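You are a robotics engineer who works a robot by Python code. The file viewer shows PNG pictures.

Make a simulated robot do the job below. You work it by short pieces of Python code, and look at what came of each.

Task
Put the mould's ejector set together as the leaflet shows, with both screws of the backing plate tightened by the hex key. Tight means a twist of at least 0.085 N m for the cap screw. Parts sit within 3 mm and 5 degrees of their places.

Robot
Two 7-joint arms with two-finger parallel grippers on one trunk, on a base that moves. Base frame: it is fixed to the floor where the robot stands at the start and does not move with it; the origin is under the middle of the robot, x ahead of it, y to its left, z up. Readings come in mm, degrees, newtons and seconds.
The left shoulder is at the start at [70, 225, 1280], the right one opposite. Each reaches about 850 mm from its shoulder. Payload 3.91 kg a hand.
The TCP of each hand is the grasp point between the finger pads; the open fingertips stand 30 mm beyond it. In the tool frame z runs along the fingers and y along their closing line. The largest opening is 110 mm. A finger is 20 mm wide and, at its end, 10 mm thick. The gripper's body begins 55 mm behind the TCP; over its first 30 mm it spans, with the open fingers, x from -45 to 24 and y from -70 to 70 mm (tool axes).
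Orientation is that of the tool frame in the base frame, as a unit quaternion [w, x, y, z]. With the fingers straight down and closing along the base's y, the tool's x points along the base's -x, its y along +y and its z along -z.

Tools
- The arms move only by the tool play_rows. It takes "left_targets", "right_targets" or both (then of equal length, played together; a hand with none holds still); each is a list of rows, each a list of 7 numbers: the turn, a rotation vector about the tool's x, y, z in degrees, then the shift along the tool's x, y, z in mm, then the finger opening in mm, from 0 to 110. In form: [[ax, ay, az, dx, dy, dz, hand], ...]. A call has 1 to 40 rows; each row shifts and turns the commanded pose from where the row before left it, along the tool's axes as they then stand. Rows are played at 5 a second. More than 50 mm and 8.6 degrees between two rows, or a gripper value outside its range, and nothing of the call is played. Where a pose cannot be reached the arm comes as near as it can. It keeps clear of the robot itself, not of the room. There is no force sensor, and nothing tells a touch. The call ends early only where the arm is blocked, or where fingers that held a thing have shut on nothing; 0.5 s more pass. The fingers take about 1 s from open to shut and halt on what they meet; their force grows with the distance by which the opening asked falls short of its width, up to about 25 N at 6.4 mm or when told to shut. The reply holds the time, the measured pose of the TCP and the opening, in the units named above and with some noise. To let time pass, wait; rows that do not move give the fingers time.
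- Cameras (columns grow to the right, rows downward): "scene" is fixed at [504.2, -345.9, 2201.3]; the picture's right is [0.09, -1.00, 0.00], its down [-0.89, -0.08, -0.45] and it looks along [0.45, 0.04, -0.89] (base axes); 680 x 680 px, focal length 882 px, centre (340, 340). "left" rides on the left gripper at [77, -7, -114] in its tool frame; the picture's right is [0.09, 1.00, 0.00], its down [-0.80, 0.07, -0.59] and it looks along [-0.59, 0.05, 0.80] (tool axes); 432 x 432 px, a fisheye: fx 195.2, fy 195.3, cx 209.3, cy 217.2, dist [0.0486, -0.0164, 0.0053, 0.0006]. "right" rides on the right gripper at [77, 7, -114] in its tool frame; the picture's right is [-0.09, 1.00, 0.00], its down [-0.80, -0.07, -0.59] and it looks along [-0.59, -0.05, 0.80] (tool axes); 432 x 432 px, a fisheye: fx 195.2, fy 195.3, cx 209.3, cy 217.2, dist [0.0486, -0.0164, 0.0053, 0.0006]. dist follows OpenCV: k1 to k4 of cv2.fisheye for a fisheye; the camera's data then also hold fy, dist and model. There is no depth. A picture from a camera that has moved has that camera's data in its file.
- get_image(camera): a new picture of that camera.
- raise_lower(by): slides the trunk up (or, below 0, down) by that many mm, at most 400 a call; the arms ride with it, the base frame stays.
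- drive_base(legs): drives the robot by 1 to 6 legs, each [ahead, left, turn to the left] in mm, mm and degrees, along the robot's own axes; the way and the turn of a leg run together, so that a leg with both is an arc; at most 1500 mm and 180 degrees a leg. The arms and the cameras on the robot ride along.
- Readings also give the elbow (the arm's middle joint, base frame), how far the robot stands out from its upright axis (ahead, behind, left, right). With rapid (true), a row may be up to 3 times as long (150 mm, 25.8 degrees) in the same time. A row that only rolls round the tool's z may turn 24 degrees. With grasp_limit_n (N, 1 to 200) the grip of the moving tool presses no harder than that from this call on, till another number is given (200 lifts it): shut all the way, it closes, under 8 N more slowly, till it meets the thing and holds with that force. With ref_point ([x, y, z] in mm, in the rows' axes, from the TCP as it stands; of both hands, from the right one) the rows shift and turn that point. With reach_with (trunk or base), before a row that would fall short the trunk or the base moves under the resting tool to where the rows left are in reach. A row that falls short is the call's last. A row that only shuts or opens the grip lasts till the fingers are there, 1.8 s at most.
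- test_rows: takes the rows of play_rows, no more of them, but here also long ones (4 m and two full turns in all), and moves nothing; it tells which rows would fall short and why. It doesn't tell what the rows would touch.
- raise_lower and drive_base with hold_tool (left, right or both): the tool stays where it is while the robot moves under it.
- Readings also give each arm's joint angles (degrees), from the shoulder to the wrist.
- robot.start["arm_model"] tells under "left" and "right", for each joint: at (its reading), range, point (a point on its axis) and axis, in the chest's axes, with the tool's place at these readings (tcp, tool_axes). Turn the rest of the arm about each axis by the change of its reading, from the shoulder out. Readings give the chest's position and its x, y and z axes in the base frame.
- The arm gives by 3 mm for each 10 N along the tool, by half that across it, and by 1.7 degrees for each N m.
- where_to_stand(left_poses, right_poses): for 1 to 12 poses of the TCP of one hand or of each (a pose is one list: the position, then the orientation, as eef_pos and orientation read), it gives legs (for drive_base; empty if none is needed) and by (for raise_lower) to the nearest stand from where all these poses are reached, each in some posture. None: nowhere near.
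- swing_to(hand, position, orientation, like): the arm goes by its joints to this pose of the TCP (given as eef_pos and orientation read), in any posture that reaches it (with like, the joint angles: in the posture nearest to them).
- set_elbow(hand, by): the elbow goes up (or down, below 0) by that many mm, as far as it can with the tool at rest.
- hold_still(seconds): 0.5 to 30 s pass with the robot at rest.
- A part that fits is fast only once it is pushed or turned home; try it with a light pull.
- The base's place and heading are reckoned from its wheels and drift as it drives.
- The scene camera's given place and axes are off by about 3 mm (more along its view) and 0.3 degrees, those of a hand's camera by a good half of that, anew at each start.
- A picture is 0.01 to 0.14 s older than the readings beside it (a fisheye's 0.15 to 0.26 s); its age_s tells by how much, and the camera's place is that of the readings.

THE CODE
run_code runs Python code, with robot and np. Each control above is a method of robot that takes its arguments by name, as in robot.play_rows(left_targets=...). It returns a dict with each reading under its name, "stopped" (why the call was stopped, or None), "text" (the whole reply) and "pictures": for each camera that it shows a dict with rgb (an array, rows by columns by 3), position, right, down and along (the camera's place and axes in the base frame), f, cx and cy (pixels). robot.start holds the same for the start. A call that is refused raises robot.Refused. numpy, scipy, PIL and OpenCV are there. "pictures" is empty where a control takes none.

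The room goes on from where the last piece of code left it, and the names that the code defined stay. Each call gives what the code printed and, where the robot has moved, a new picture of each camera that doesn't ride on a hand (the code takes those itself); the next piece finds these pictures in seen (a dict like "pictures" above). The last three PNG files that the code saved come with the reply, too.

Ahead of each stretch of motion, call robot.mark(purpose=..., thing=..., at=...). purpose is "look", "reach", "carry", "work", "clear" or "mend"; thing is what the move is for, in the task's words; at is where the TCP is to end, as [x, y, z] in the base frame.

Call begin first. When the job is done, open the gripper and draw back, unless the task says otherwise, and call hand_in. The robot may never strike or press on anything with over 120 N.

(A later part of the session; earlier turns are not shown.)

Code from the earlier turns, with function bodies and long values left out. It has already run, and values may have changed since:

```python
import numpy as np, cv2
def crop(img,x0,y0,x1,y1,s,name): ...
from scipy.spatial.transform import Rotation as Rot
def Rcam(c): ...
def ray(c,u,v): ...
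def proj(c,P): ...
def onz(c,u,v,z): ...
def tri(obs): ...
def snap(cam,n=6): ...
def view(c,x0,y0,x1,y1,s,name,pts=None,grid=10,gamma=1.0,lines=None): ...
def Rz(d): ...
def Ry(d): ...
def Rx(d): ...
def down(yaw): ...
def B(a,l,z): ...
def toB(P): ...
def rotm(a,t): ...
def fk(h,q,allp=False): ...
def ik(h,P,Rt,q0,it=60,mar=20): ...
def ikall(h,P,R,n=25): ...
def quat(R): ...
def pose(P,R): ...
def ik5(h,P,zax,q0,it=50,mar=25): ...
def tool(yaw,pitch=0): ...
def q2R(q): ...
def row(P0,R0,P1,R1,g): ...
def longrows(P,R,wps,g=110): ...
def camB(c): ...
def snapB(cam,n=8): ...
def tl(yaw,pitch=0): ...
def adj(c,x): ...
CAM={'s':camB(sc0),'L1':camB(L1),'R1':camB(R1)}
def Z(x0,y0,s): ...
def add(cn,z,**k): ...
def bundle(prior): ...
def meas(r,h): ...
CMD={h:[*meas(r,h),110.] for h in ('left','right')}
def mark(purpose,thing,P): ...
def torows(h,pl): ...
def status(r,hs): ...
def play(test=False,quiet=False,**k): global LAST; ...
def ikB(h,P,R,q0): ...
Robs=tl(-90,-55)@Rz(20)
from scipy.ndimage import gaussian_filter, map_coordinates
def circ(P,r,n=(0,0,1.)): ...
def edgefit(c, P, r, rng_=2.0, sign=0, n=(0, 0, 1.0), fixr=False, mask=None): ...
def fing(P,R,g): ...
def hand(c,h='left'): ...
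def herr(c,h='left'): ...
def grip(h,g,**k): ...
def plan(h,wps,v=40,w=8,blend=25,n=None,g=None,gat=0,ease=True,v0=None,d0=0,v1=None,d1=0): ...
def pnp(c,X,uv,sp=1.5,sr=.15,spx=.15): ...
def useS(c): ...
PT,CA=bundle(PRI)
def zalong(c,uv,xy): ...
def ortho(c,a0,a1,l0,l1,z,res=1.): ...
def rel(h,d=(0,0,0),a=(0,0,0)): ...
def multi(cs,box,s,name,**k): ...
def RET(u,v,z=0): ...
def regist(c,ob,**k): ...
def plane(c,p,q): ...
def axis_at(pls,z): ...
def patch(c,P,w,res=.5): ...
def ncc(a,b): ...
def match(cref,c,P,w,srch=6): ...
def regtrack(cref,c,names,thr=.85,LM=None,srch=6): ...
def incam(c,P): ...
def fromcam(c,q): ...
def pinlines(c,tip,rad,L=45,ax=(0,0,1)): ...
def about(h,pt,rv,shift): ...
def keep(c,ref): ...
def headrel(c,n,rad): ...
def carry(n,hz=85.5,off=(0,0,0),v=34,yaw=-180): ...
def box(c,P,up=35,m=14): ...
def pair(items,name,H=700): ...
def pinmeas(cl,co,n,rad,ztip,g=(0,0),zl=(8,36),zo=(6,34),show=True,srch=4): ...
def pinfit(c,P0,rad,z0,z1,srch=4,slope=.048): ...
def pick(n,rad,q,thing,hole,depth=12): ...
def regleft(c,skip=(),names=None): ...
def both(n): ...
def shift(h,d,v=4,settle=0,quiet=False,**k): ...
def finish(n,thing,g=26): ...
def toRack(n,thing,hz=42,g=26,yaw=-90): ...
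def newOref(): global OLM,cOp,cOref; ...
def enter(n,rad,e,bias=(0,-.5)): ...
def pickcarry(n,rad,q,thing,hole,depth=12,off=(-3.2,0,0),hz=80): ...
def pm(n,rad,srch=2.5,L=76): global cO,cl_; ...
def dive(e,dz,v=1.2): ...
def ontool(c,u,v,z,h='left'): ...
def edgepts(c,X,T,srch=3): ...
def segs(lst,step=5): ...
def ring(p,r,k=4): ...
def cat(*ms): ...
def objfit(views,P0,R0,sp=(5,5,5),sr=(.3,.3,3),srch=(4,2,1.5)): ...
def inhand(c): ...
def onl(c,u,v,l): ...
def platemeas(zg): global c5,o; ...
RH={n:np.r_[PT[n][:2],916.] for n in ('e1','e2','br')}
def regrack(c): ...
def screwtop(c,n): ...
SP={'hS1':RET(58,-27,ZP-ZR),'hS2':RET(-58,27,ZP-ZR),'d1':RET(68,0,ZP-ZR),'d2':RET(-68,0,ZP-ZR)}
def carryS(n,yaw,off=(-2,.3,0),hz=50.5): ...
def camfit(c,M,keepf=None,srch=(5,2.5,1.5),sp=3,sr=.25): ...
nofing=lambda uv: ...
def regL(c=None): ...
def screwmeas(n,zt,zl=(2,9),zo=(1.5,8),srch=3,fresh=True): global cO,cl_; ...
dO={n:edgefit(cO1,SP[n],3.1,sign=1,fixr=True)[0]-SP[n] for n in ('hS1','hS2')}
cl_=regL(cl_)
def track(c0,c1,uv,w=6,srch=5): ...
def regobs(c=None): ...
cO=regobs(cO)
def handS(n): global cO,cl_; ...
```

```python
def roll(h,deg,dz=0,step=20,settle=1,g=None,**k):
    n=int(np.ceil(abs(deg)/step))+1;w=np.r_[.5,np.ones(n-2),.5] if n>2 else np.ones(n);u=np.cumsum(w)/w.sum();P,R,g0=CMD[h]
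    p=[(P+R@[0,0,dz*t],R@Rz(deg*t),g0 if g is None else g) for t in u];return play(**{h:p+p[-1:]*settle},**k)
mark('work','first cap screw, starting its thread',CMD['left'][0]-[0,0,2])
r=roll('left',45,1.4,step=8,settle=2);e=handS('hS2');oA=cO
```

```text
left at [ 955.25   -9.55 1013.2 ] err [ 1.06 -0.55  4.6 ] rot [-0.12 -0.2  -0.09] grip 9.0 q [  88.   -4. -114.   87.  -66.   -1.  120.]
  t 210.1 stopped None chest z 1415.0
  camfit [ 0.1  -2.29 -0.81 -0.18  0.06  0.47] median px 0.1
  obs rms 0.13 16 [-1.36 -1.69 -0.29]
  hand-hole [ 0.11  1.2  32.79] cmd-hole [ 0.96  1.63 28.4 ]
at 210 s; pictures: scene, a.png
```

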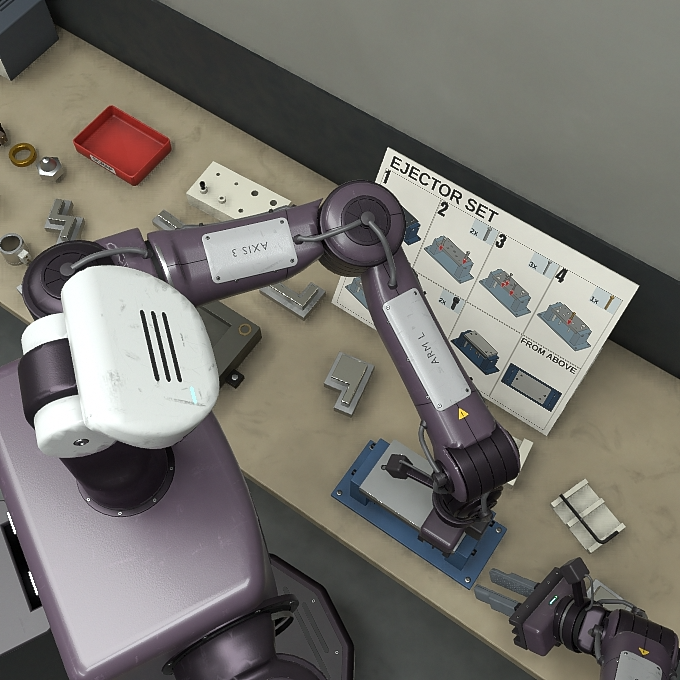

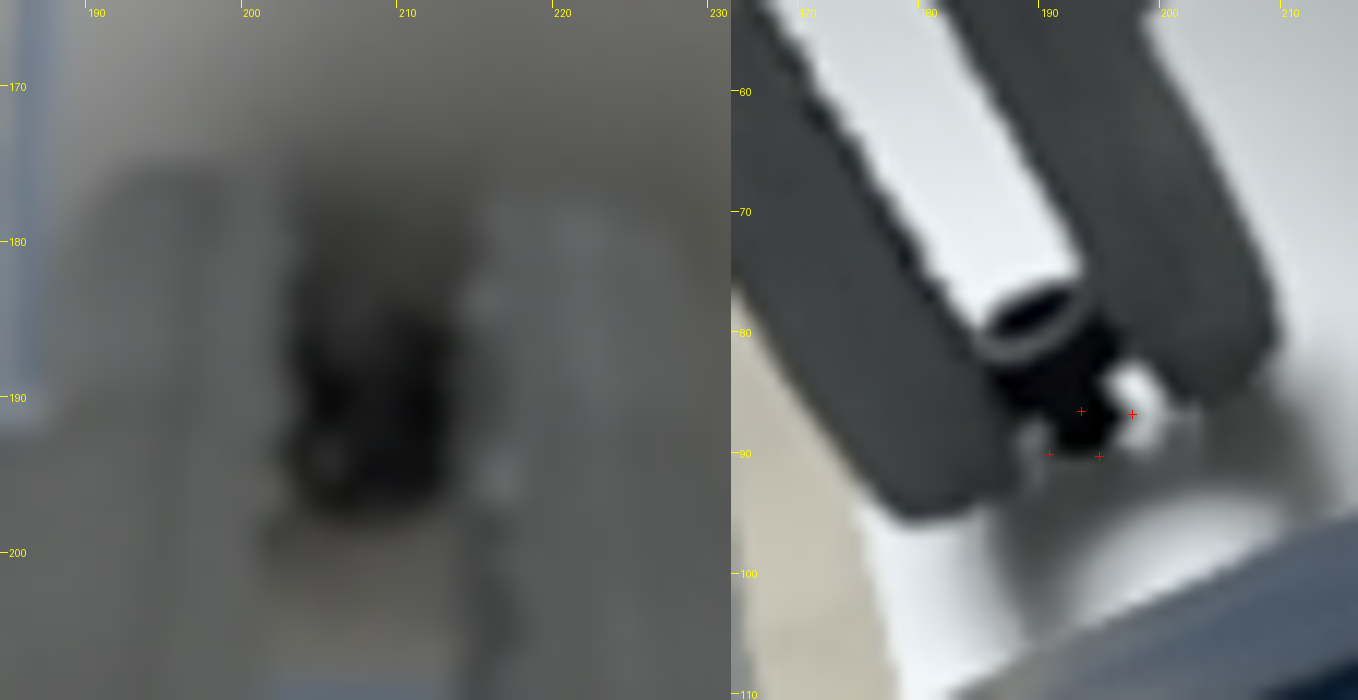

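```python
def headz(c,n,lo=3,hi=16,show=False):
    # far rim of the head's top against the bright plate
    P0=SP[n]+dO[n];d=P0-c['position'];d[2]=0;d/=np.linalg.norm(d);s=np.cross([0,0,1],d);zs=np.arange(lo,hi,.05)
    I=np.mean([map_coordinates((c['img'].mean(2)/255)**2.2,proj(c,P0+d*np.sqrt(25-k*k)+s*k+zs[:,None]*np.array([0,0,1.])).T[::-1],order=3) for k in np.linspace(-2,2,9)],0)
    return round(float(zs[np.gradient(I).argmax()]),2)
print('head top',headz(oA,'hS2'))
r=roll('left',180,.6,step=18,settle=2);e=handS('hS2');print('head top',headz(cO,'hS2'));oB=cO
multi([oA,oB],(172,62,212,102),16,'b.png',gamma=.6)
```

```text
head top 10.9
left at [ 954.74  -12.71 1011.2 ] err [ 0.55 -3.71  3.2 ] rot [-0.35  0.07  0.01] grip 8.9 q [  98.  -10. -126.   89.  -52.    8.  -52.]
  t 212.8 stopped None chest z 1415.3
  camfit [ 0.5   4.3  -0.84 -0.01  0.    0.59] median px 0.06
  obs rms 0.15 15 [-1.37 -1.77 -0.52]
  hand-hole [ 0.67  0.11 31.42] cmd-hole [ 0.96  1.63 27.8 ]
head top 10.3
at 213 s; pictures: scene, a.png, b.png
```

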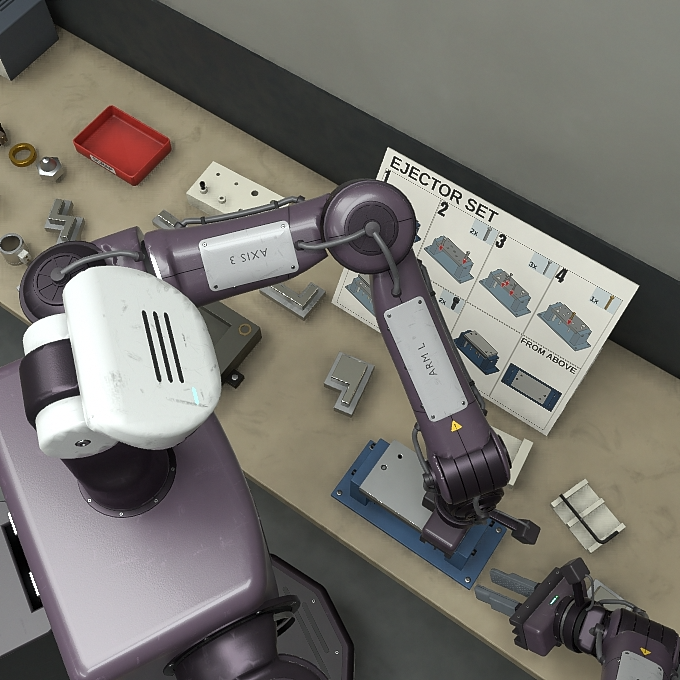

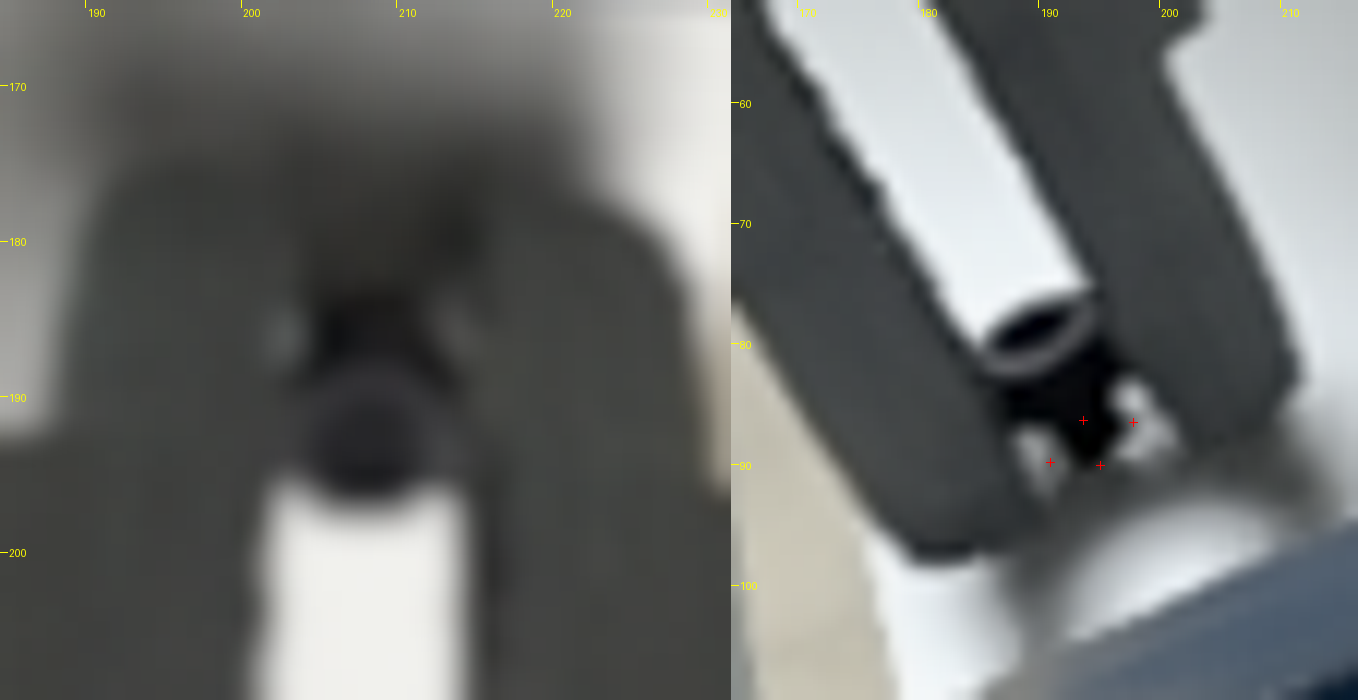

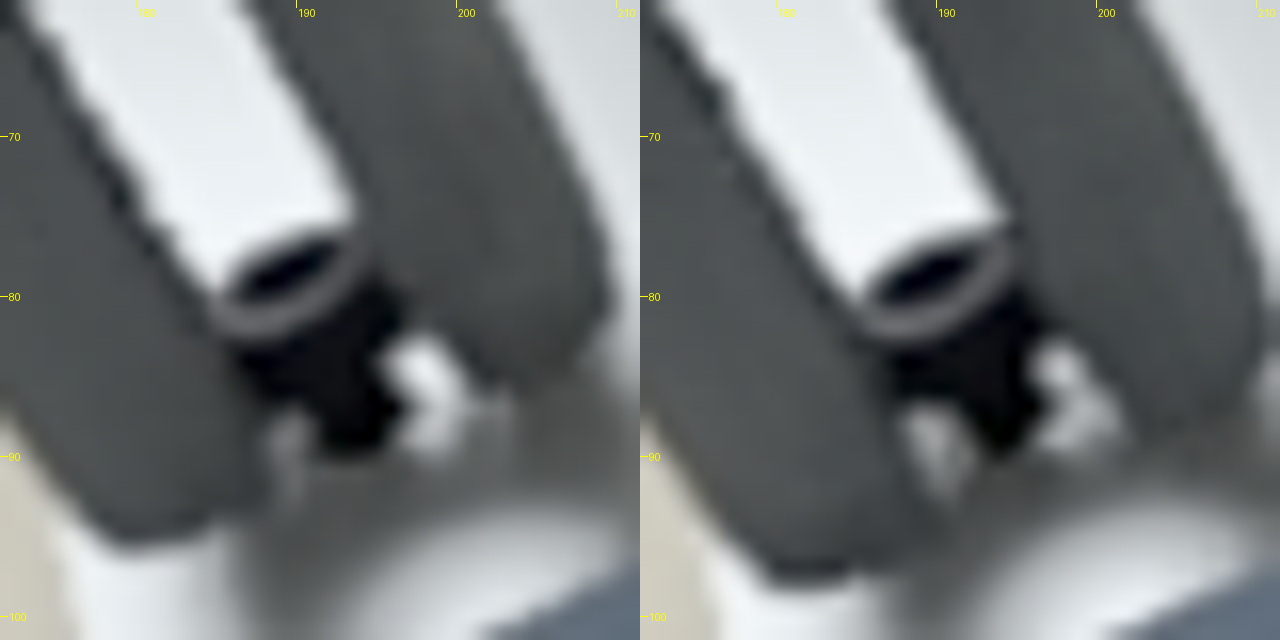

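```python
r=roll('left',95,.2,step=18,settle=0);
r=shift('left',[0,0,3.2],v=1.6,settle=2);e=handS('hS2')
```

```text
left at [ 954.54  -11.56 1011.1 ] err [ 0.36 -2.55  3.3 ] rot [-0.47  0.01  0.06] grip 8.8 q [  99.  -10. -126.   90.  -52.    9. -146.]
  t 214.6 stopped None chest z 1412.8
left at [ 954.54  -11.56 1011.1 ] err [ 0.36 -2.55  0.1 ] rot [-0.22 -0.05  0.17] grip 8.8 q [  99.  -10. -126.   90.  -52.    9. -146.]
  t 215.8 stopped None chest z 1411.0
  camfit [ 2.12  0.33 -0.83 -0.04 -0.07  0.06] median px 0.13
  obs rms 0.14 16 [-1.14 -2.39 -0.25]
  hand-hole [ 0.03 -0.96 32.23] cmd-hole [ 0.96  1.63 30.8 ]
at 216 s; pictures: scene, a.png
```

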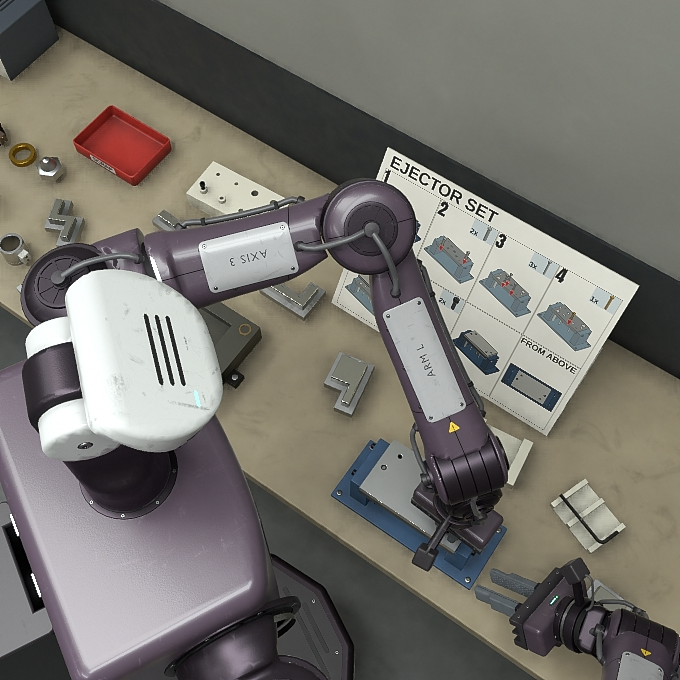

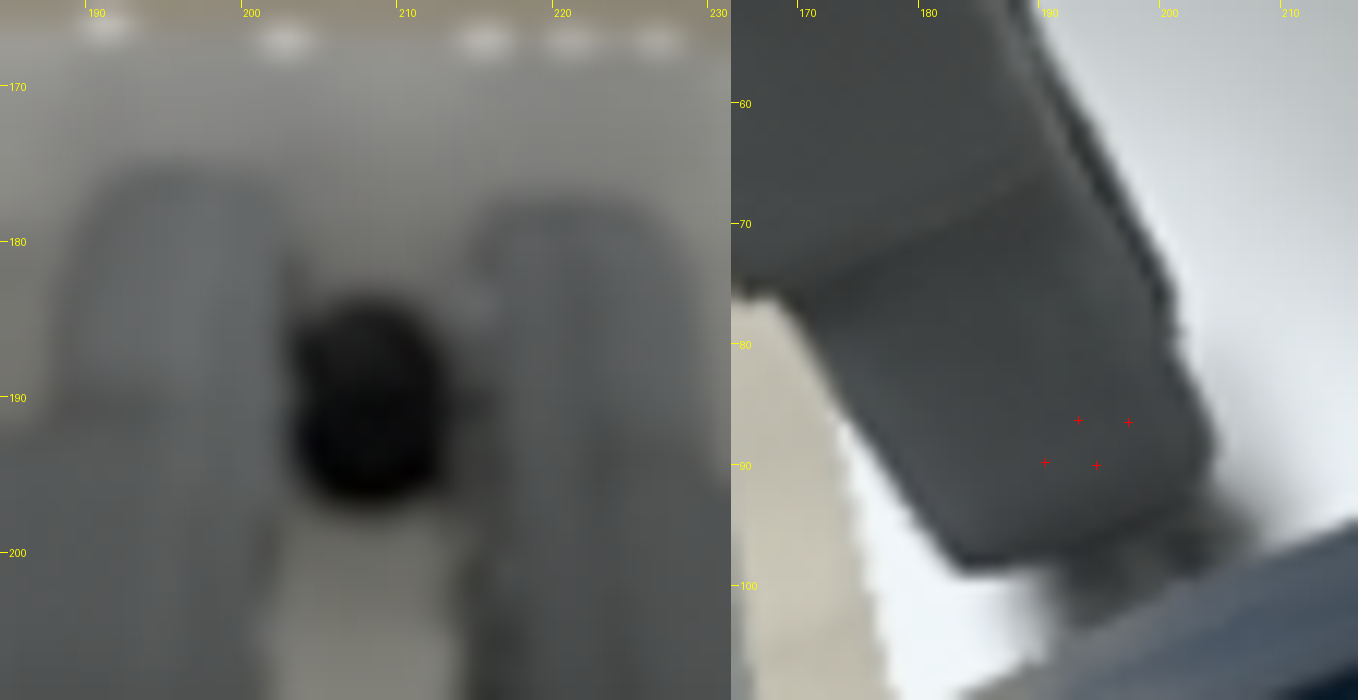

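```python
mark('clear','first cap screw',CMD['left'][0]+[0,0,30])
r=grip('left',24)
mark('reach','second cap screw in the rack',PT['s1']+[0,0,22])
p0=CMD['left'][0];tg=PT['s1']-np.array([1.6,1.0,2.9])
pl=plan('left',[(p0+[0,0,32],None),([1110,320,1035],tl(-270)),([tg[0]-8,tg[1]-12,1005],tl(-180)),(tg+[0,0,40],None)],v=46,w=8.4,blend=18,v0=12,d0=5,v1=8)
t=play(test=True,left=pl);assert 'every row' in t,t
r=play(left=pl+pl[-1:]*3)
def screwtop(c,n):
    P0=PT[n];P,R=hand(c);f=lambda pts:map_coordinates(c['img'].mean(2),proj(c,pts).T[::-1],order=3)
    def cross(d):
        s=np.arange(2.5,7.6,.05);I=f(P0+s[:,None]*np.array(d));i=I.argmin();th=(I[i]+I[i:].max())/2;return s[i+np.argmax(I[i:]>th)]
    a1,a2,far=cross(R[:,1]),cross(-R[:,1]),cross(-R[:,0]);rad=(a1+a2)/2;q=R.T@(P0-P)+[rad-far,(a1-a2)/2,0]
    print('  ',n,'r',round(rad,2),'dy',round((a1-a2)/2,2),'far',round(far,2),'in tool',q);return q
c=regrack(snapB('left'));q=screwtop(c,'s1');cO=regobs();print('head top',headz(cO,'hS2'))
view(c,170,100,310,215,8,'a.png',gamma=.55,pts=proj(c,[PT['s1'],*RH.values()]));view(cO,172,62,212,102,16,'b.png',gamma=.6)
```

```text
left at [ 954.14   -9.03 1012.1 ] err [-0.04 -0.02  1.1 ] rot [-0.14  0.09  0.17] grip 23.5 q [ 100.  -10. -126.   90.  -52.    9. -146.]
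  t 217.1 stopped None chest z 1411.9
left at [1259.92  671.01  977.4 ] err [ 2.11 -0.61  0.6 ] rot [-0.08 -0.14 -0.05] grip 23.5 q [  80.   83. -119.   62.  -54.   16.  -76.]
  t 224.4 stopped None chest z 1416.2
  rack ['e1', 'e2', 'br'] 0.09 [-3.09  3.14  0.34]
   s1 r 4.5 dy -0.1 far 4.05 in tool [ 3.02  1.86 40.18]
  obs rms 0.03 19 [ 0.04  0.05 -0.01]
head top 9.95
at 224 s; pictures: scene, a.png, b.png
```

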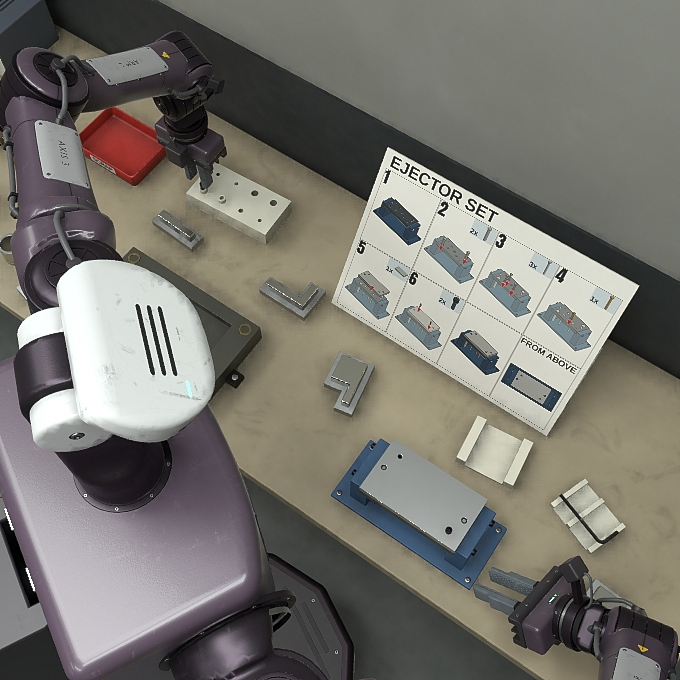

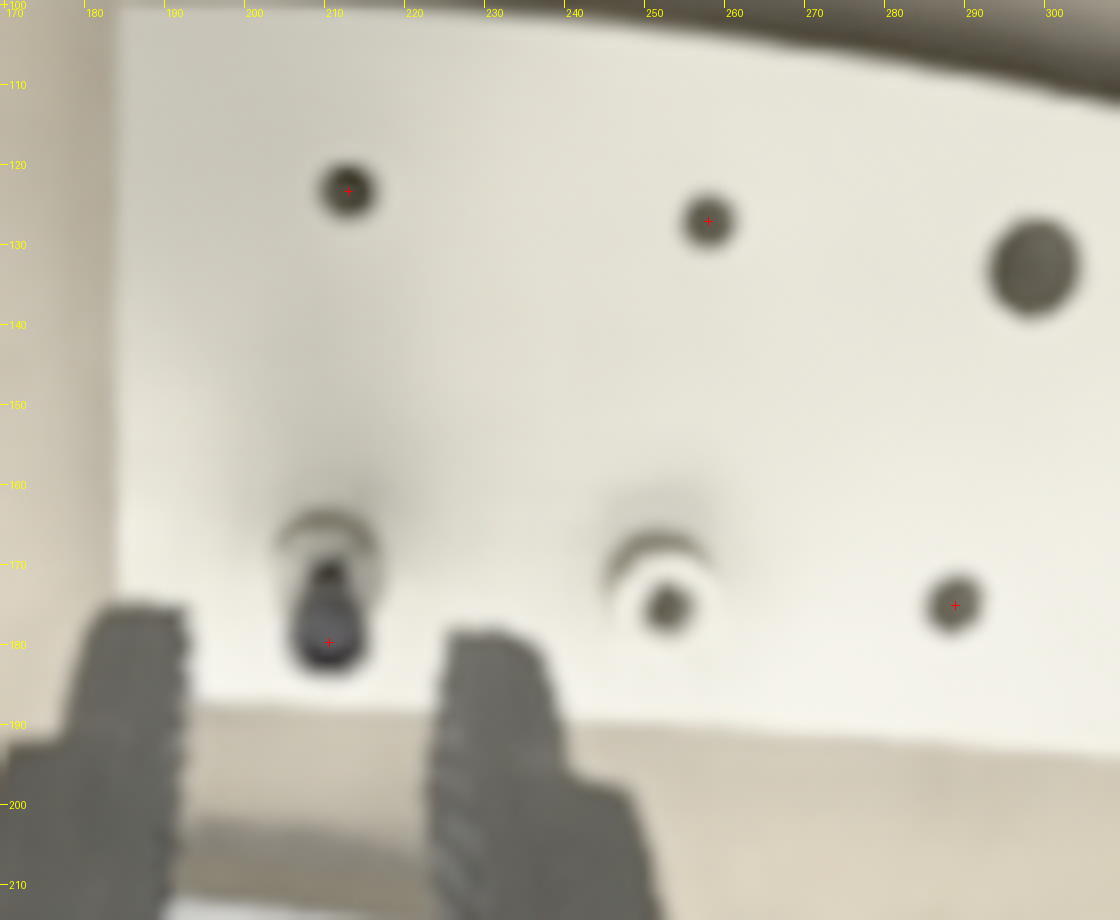

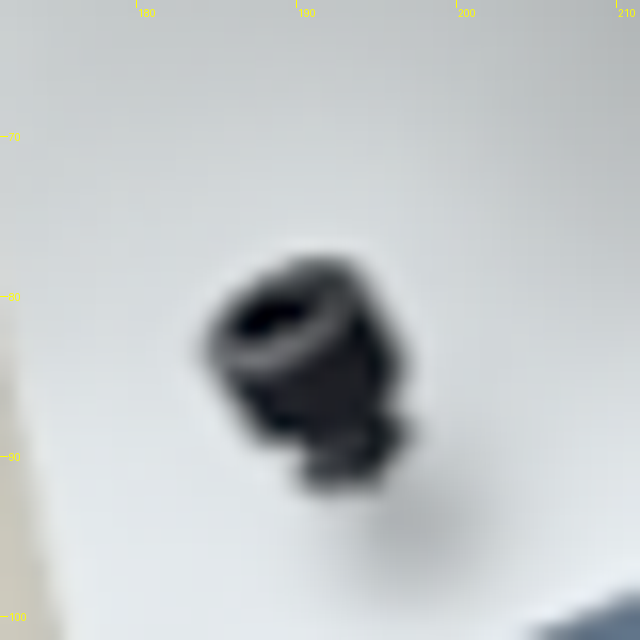

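```python
p=plan('left',[rel('left',(3.7,-.1,7)),rel('left',(3.7,-.1,17.6))],v=4.5,blend=4);r=play(left=p+p[-1:]*2)
c=regrack(snapB('left'));q=screwtop(c,'s1');assert np.hypot(*q[:2])<3.5 and abs(q[2]-22.6)<2
if np.hypot(*q[:2])>.7: r=play(left=plan('left',[rel('left',(q[0],q[1],q[2]-22.6))],v=1.5),quiet=True)
r=grip('left',0);c2=snapB('left');assert 7<r['left_grip_width']<11
multi([c,c2],(180,155,240,215),11,'a.png',gamma=.55)
```

```text
left at [1263.28  670.96  959.6 ] err [ 1.77 -0.77  0.4 ] rot [-0.11 -0.03 -0.05] grip 23.5 q [  77.   80. -120.   59.  -50.   18.  -75.]
  t 226.1 stopped None chest z 1416.2
  rack ['e1', 'e2', 'br'] 0.06 [-3.78  2.23 -0.25]
   s1 r 4.45 dy -0.2 far 4.05 in tool [-0.39  1.35 23.29]
left at [1263.28  668.31  958.3 ] err [ 2.16 -2.06 -0.21] rot [-0.11 -0.03 -0.05] grip 8.6 q [  76.   80. -120.   60.  -50.   18.  -74.]
  t 227.8 stopped None chest z 1416.2
at 228 s; pictures: scene, a.png
```

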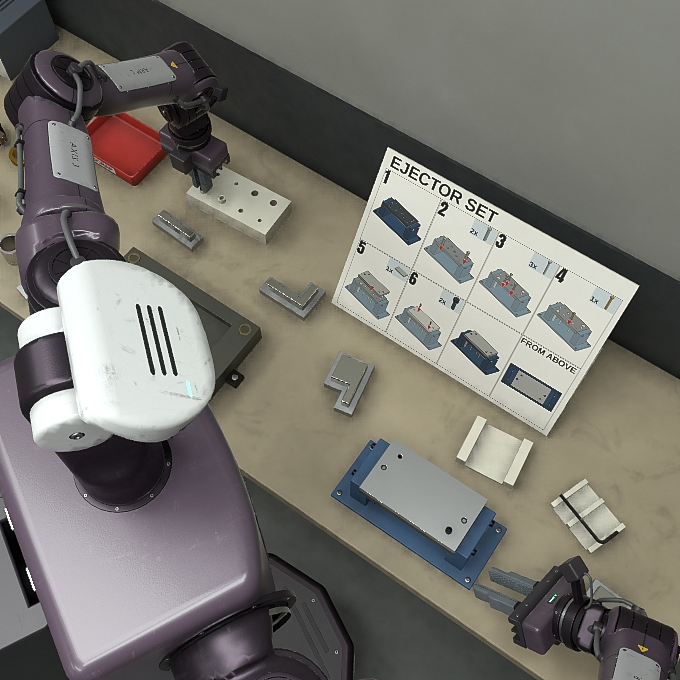

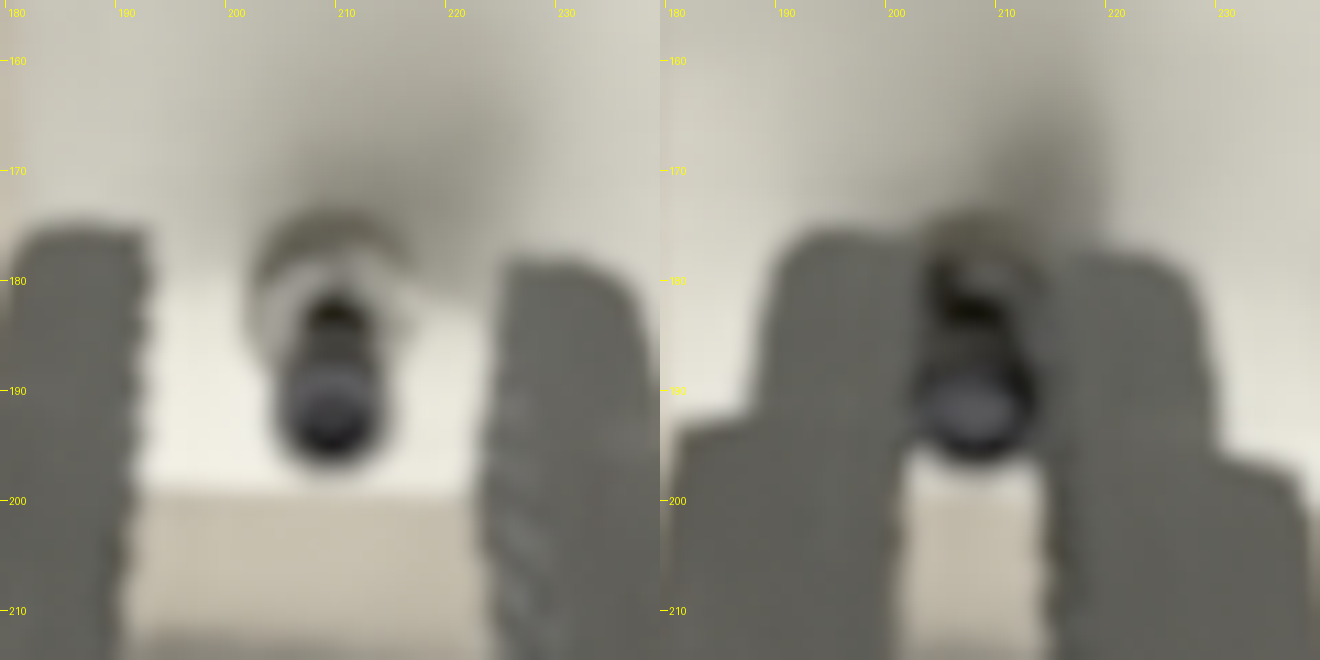

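```python
mark('carry','second cap screw into the backing plate',SP['hS1']+[0,0,33])
p0=CMD['left'][0];tg=SP['hS1']+[1.3,1.6,47.5]
pl=plan('left',[(p0+[0,0,40],None),([1075,235,1050],tl(-65)),(tg+[0,-3,20],tl(-45)),(tg,None)],v=40,blend=16,v0=6,d0=10,v1=3.5,d1=8)
t=play(test=True,left=pl);assert 'every row' in t,t
r=play(left=pl+pl[-1:]*4)
e=screwmeas('hS1',4.5,zl=(1,7),zo=(1.5,7),srch=4)
```

```text
left at [1011.81  104.72 1030.9 ] err [ 0.93 -1.12  3.2 ] rot [-0.16 -0.33 -0.23] grip 8.6 q [  84.   23. -107.  107.  -73.  -11.  157.]
  t 235.6 stopped None chest z 1412.7
  camfit [ 1.35 -3.84  0.22  0.55  0.    0.05] median px 0.11
  obs rms 0.11 15 [-1.25 -1.9  -0.24]
   fit r 2.9   fit r 2.5  tip-hole [-0.41 -1.22  4.5 ] hand-hole [-0.21 -1.51 50.14] tip in tool [ 0.34 -0.22 45.64]
at 236 s; pictures: scene, a.png
```

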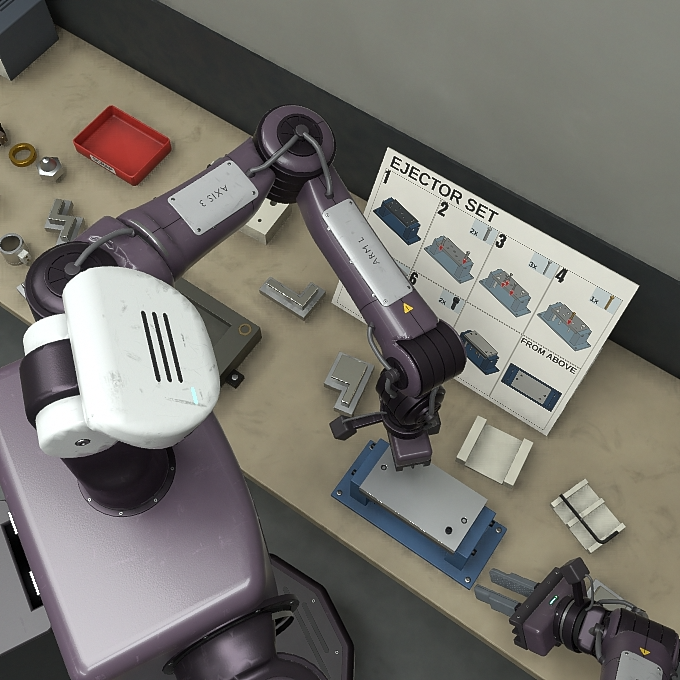

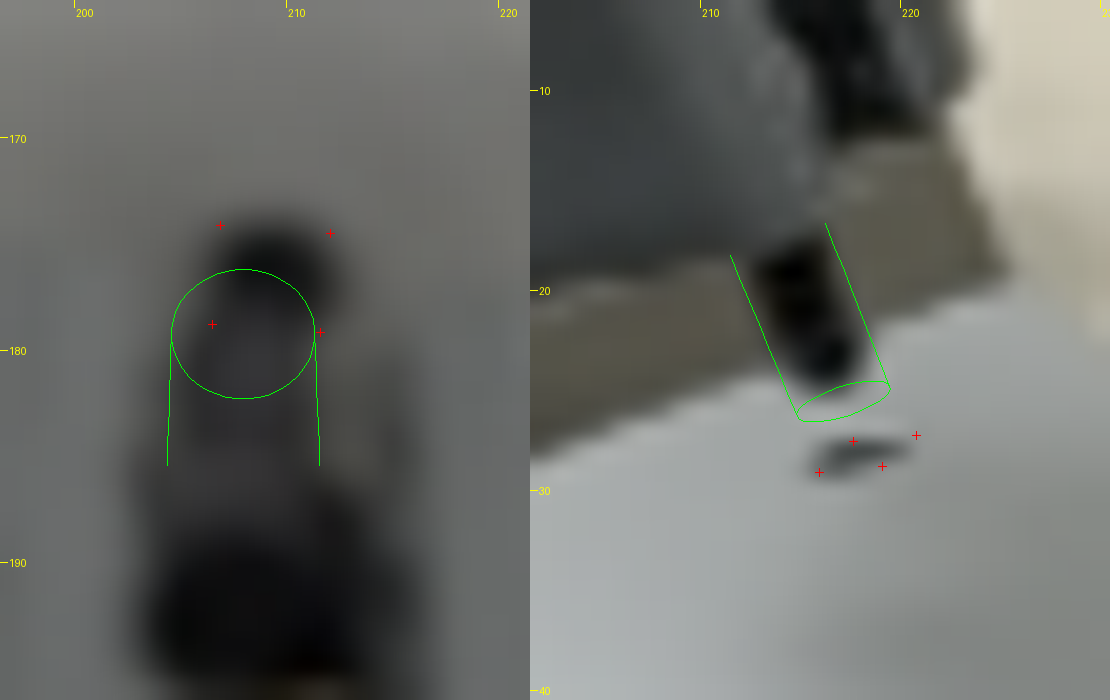

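```python
r=shift('left',[.1,.6,-3.6],v=1.3,settle=2)
e=screwmeas('hS1',1.2,zl=(1,8),zo=(2.5,9),srch=3)
```

```text
left at [1011.54  104.79 1026.1 ] err [ 0.56 -1.65  2.  ] rot [-0.16 -0.33 -0.23] grip 8.6 q [  84.   22. -108.  107.  -72.  -12.  157.]
  t 237.1 stopped None chest z 1415.5
  camfit [ 2.44 -2.17  0.11  0.42  0.06  0.07] median px 0.14
  obs rms 0.16 17 [-1.15 -1.85 -0.04]
   fit r 3.3   fit r 2.6  tip-hole [0.03 0.77 1.2 ] hand-hole [ 0.59  0.86 45.91] tip in tool [ 0.32 -0.63 44.71]
at 237 s; pictures: scene, a.png
```

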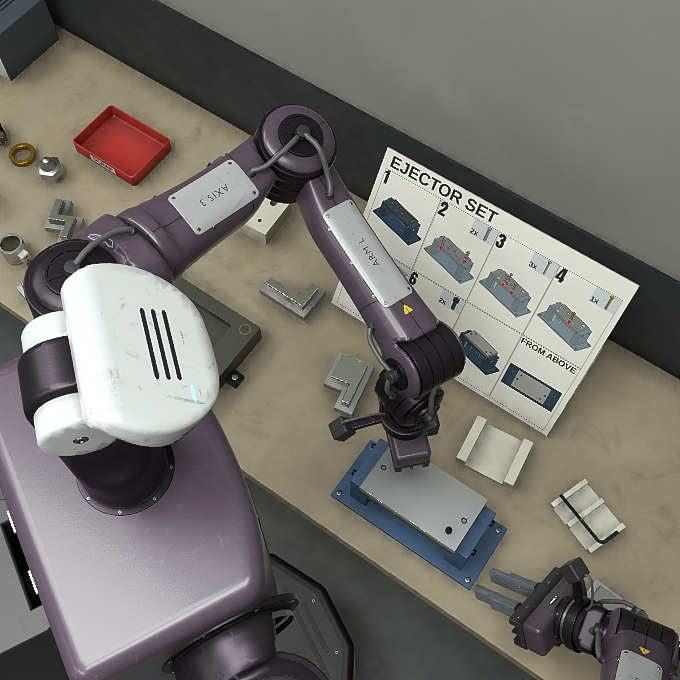

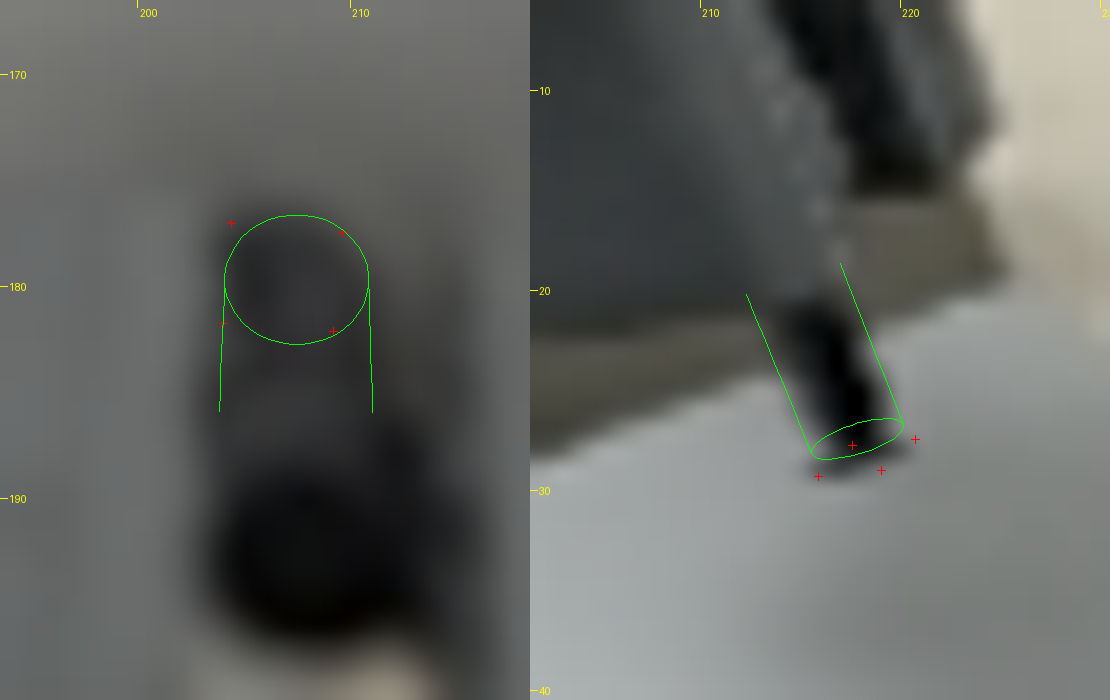

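```python
p0=CMD['left'][0];p=plan('left',[(p0+[-.45,-.7,-.2],None),(p0+[-.45,-.7,-4.2],None)],v=1,blend=.3);r=play(left=p+p[-1:])
e=handS('hS1')
if e[2]<43:
    r=dive(e*.7,e[2]-32.3,v=2);e=handS('hS1')
```

```text
left at [1011.94  103.87 1021.5 ] err [ 1.42 -1.87  1.6 ] rot [-0.16 -0.33 -0.23] grip 8.6 q [  84.   22. -108.  106.  -72.  -12.  156.]
  t 238.8 stopped None chest z 1415.5
  camfit [ 1.28 -2.82  0.93  0.43 -0.07  0.1 ] median px 0.14
  obs rms 0.12 15 [-1.18 -1.85 -0.16]
  hand-hole [ 0.06 -0.24 42.34] cmd-hole [ 0.95  1.5  39.7 ]
left at [1010.11  104.67 1012.5 ] err [-0.37 -1.23  2.64] rot [-0.27 -0.31 -0.23] grip 8.6 q [  83.   22. -109.  105.  -71.  -13.  155.]
  t 240.5 stopped None chest z 1415.5
  camfit [ 2.22 -2.85  0.57  0.55 -0.05  0.1 ] median px 0.09
  obs rms 0.11 14 [-1.39 -2.11 -0.47]
  hand-hole [ 0.02 -0.16 32.46] cmd-hole [ 0.91  1.67 29.66]
at 241 s; pictures: scene, a.png
```

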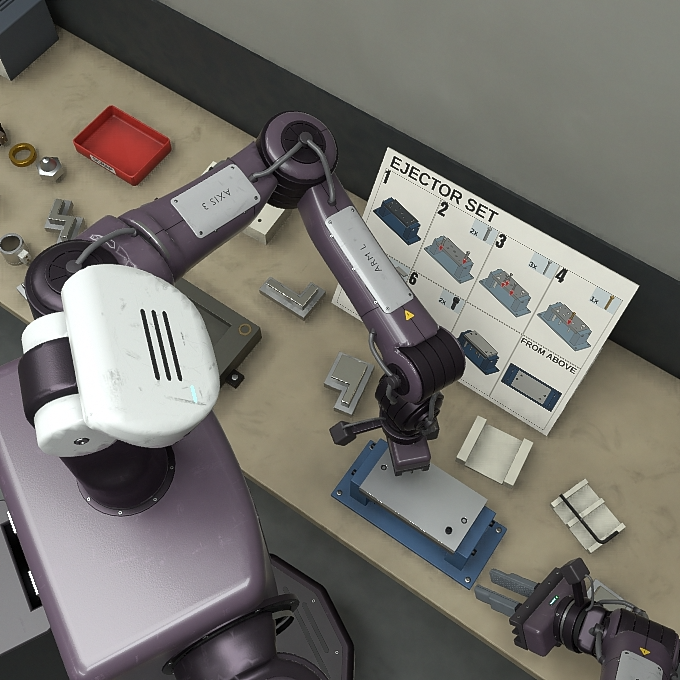

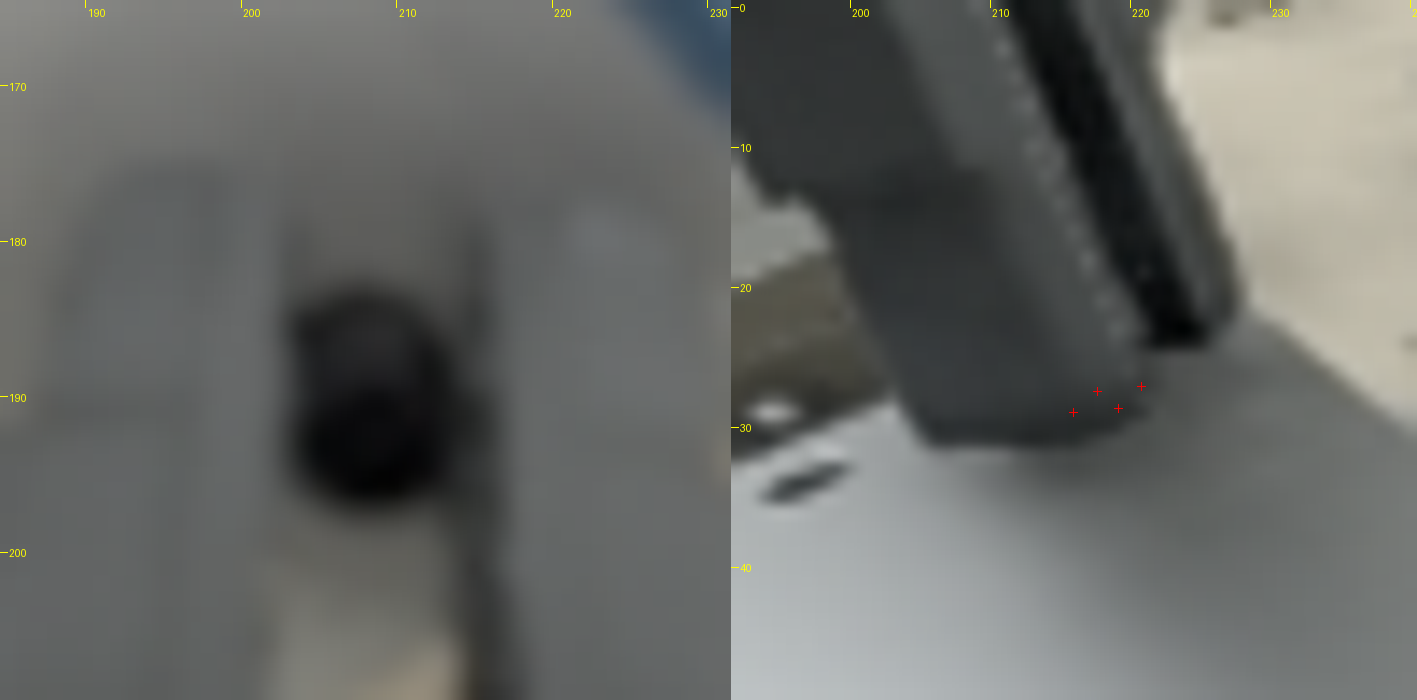

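```python
mark('work','second cap screw, starting its thread',CMD['left'][0]-[0,0,2])
P,R,g=CMD['left'];ang=np.r_[4,12,20,np.linspace(20,305,17)[1:],315];dz=np.r_[.5,1.0,1.3,np.linspace(1.3,2.1,17)[1:],2.15]
r=play(left=[(P-[0,0,d],R@Rz(a),0) for a,d in zip(ang,dz)])
r=shift('left',[0,0,3.2],v=1.6,settle=2);e=handS('hS1')
```

```text
left at [1009.63  102.68 1011.6 ] err [-0.85 -3.23  3.89] rot [-0.25  0.05 -0.05] grip 8.6 q [ 101.   12. -131.  108.  -50.   -1. -150.]
  t 245.0 stopped None chest z 1413.8
left at [1009.72  102.73 1011.6 ] err [-0.77 -3.18  0.69] rot [-0.25  0.05 -0.05] grip 8.6 q [ 101.   12. -131.  108.  -50.   -1. -150.]
  t 246.2 stopped None chest z 1413.0
  camfit [ 2.61  0.8  -0.39  0.18 -0.01  0.08] median px 0.11
  obs rms 0.1 15 [-0.93 -2.39 -0.38]
  hand-hole [ 0.55 -0.21 30.86] cmd-hole [ 0.91  1.67 30.71]
at 246 s; pictures: scene, a.png
```

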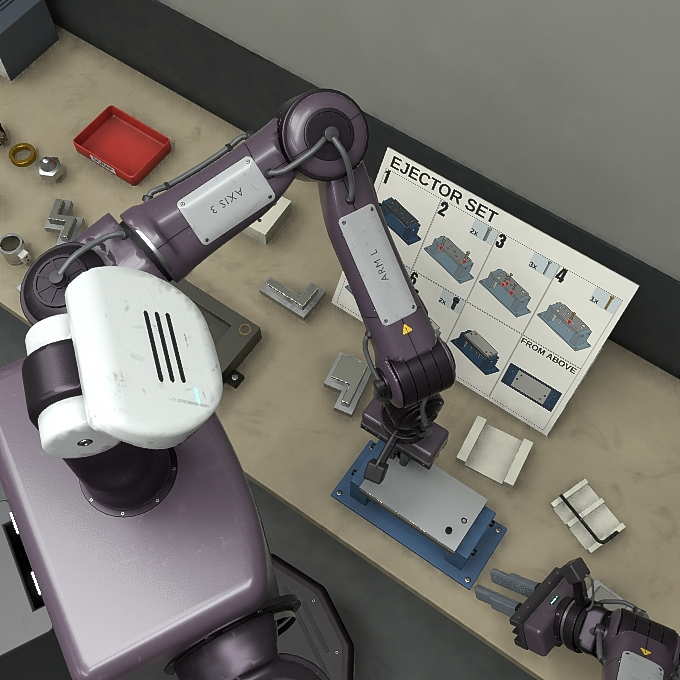

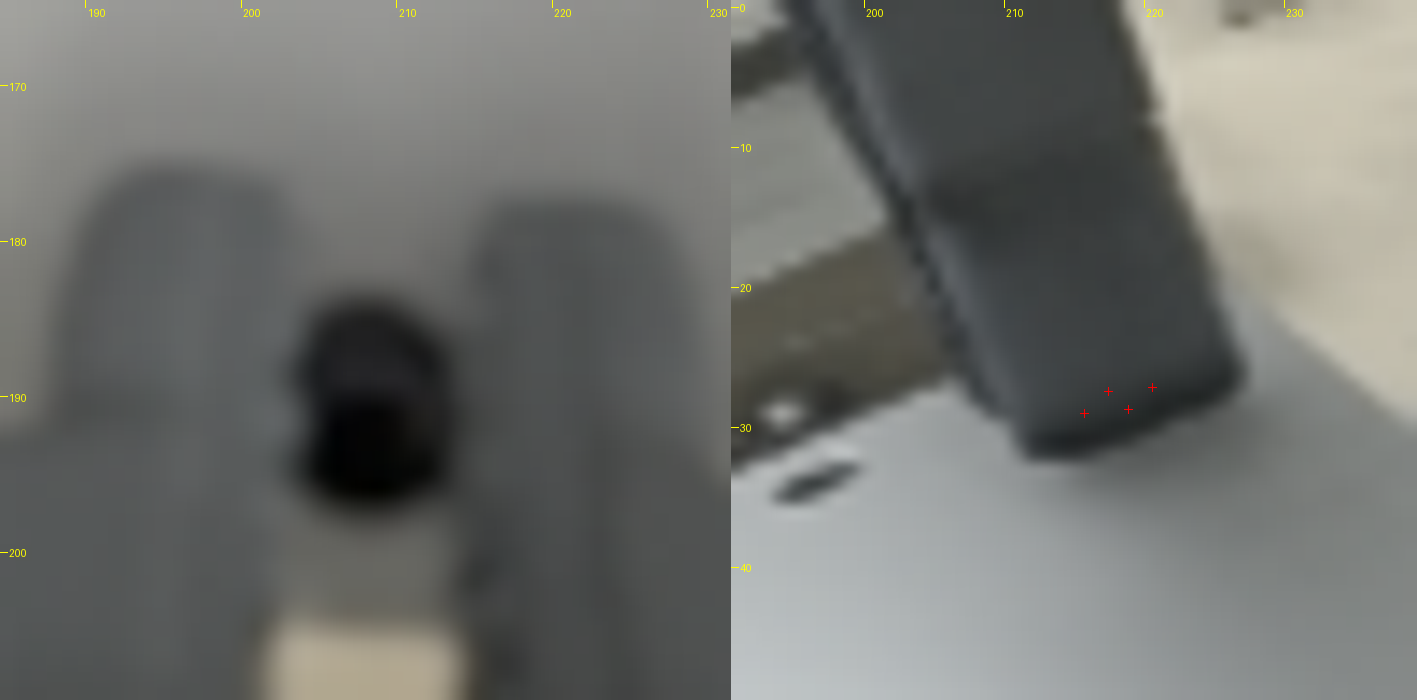

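```python
view(CAM['R2'],120,165,160,215,16,'a.png');view(CAM['R10'],170,165,250,210,14,'b.png')
print([ontool(CAM['R2'],*p,30,'right') for p in [(141.8,186.2),(276,175.8),(184.5,182.3),(231,178.5)]])
z=Z(430,390,6);cs_=CA['s']
K0=onz(cs_,*z(783,626),893.6);K1=onz(cs_,*z(1000,893),893.6);K2=onz(cs_,*z(1055,905),893.6);K3=onz(cs_,*z(1130,851),893.6)
dK=(K1-K0)/np.linalg.norm(K1-K0);nK=np.cross([0,0,1],dK);print(K0,dK,[((k-K0)@dK,(k-K0)@nK) for k in (K1,K2,K3)])
print('ribs',[np.round(((onz(cs_,*z(*p),891)-K0)@dK,(onz(cs_,*z(*p),891)-K0)@nK),1) for p in [(725,681),(741,703),(821,800),(838,822),(949,958),(967,980),(933,532),(1176,818)]])
yawK=np.degrees(np.arctan2(dK[1],dK[0]));print(yawK)
z=Z(30,15,7);print('rib foot',zalong(CA['R1'],z(490,272),onz(CA['R1'],*z(474,299),891)[:2]))
```

```text
[array([ 10.74, -56.48,  30.  ]), array([10.32, 56.6 , 30.  ]), array([ 10.13, -19.15,  30.  ]), array([10.14, 18.93, 30.  ])]
[1123.84 -120.43  893.6 ] [-0.38 -0.93  0.  ] [(np.float64(82.95694989314235), np.float64(3.3505547875420127e-16)), (np.float64(92.91430848347045), np.float64(9.345262643659677)), (np.float64(93.19093245038539), np.float64(34.05665168524551))]
ribs [array([  2.5, -20.7]), array([  9.2, -21. ]), array([ 39.7, -20.6]), array([ 46.4, -20.7]), array([ 88. , -20.4]), array([ 94.7, -20.3]), array([ 2.2, 49.4]), array([93.3, 50.4])]
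-112.06046914319933
rib foot [1086.74 -155.96  882.27]
at 246 s; pictures: a.png, b.png
```

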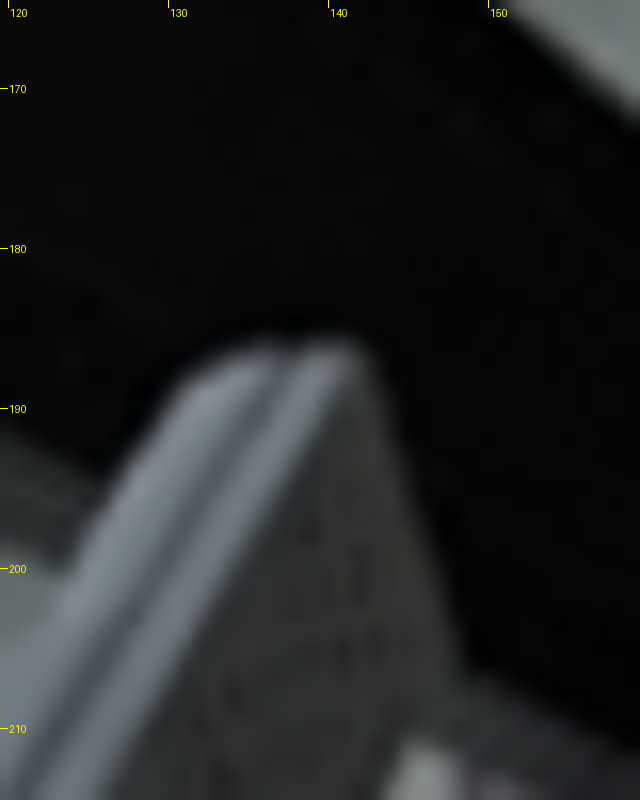

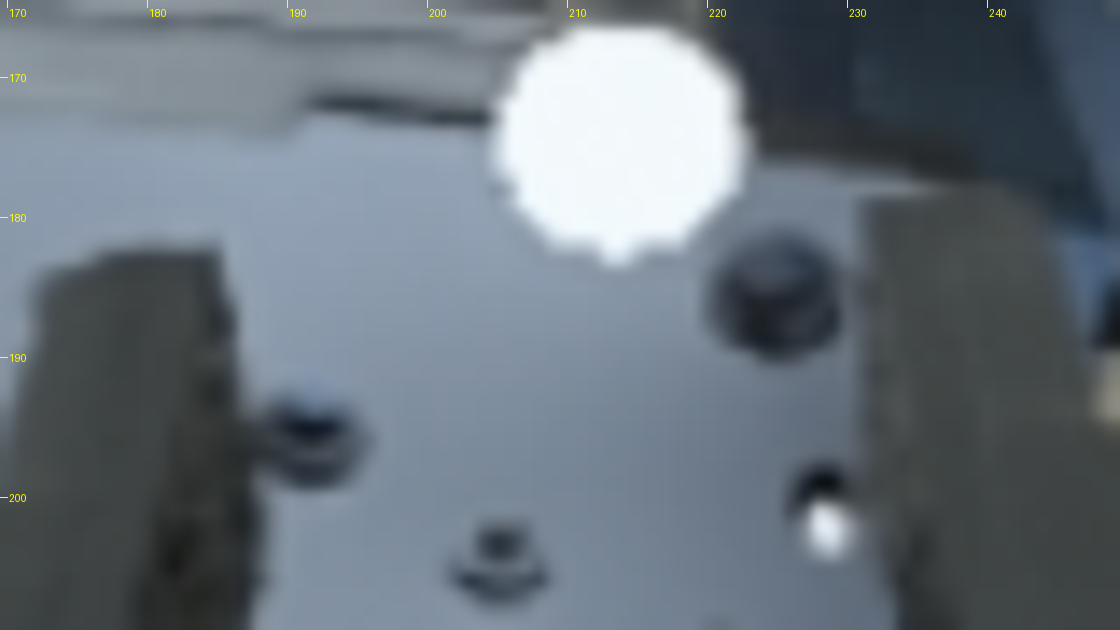

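```python
mark('clear','second cap screw',CMD['left'][0]+[0,0,30])
r=grip('left',26)
GK=K0+24.5*dK;ER=np.array([-2.5,.3,1.0])
mark('reach','hex key on its rest',GK+[0,0,21.5])
p0=CMD['left'][0]
pl=plan('left',[(p0+[0,0,35],None),([1060,130,1180],tl(-200))],v=30,w=8.4,blend=18,v0=10,d0=5)
q0=CMD['right'][0]
pr=plan('right',[(q0+[25,-25,35],Rot.from_rotvec(Rot.from_matrix(tl(yawK)@Robs.T).as_rotvec()*.2).as_matrix()@Robs),(GK-ER+[-8,0,85],tl(yawK)),(GK-ER+[0,0,48],None)],v=25,w=6,blend=20,n=len(pl),v1=8,g=22)
t=play(test=True,left=pl,right=pr);print(t,len(pl),len(pr));assert 'every row' in t
r=play(left=pl,right=pr+pr[-1:]*2)
c=snapB('right');CAM['Rk']=c;herr(c,'right')
view(c,140,120,280,245,8,'a.png',pts=proj(c,[K0,K1,K2,K3,GK]),gamma=.8)
```

```text
left at [1012.02  104.95 1012.5 ] err [ 1.54 -0.95  1.59] rot [-0.08 -0.14 -0.05] grip 25.6 q [ 102.   12. -130.  108.  -50.   -1. -149.]
  t 247.3 stopped None chest z 1414.3
every row is in reach 23 23
left at [1060.75  129.3  1181.4 ] err [ 0.75 -0.7   1.4 ] rot [ 0.01 -0.11 -0.04] grip 25.6 q [ 116.   30. -113.  116.  -72.   16.    4.]
right at [1116.7 -141.8  941.8] err [-0.44  1.64  1.2 ] rot [ 0.42 -0.22  0.21] grip 21.6 q [  81.    6. -126.   47.  -55.   17. -137.]
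  t 253.0 stopped None chest z 1415.6
 hand(cam) [1112.9  -143.56  942.33] minus cmd [-4.23 -0.13  1.73] rot [ 0.32 -0.13  0.16]
at 253 s; pictures: scene, a.png
```

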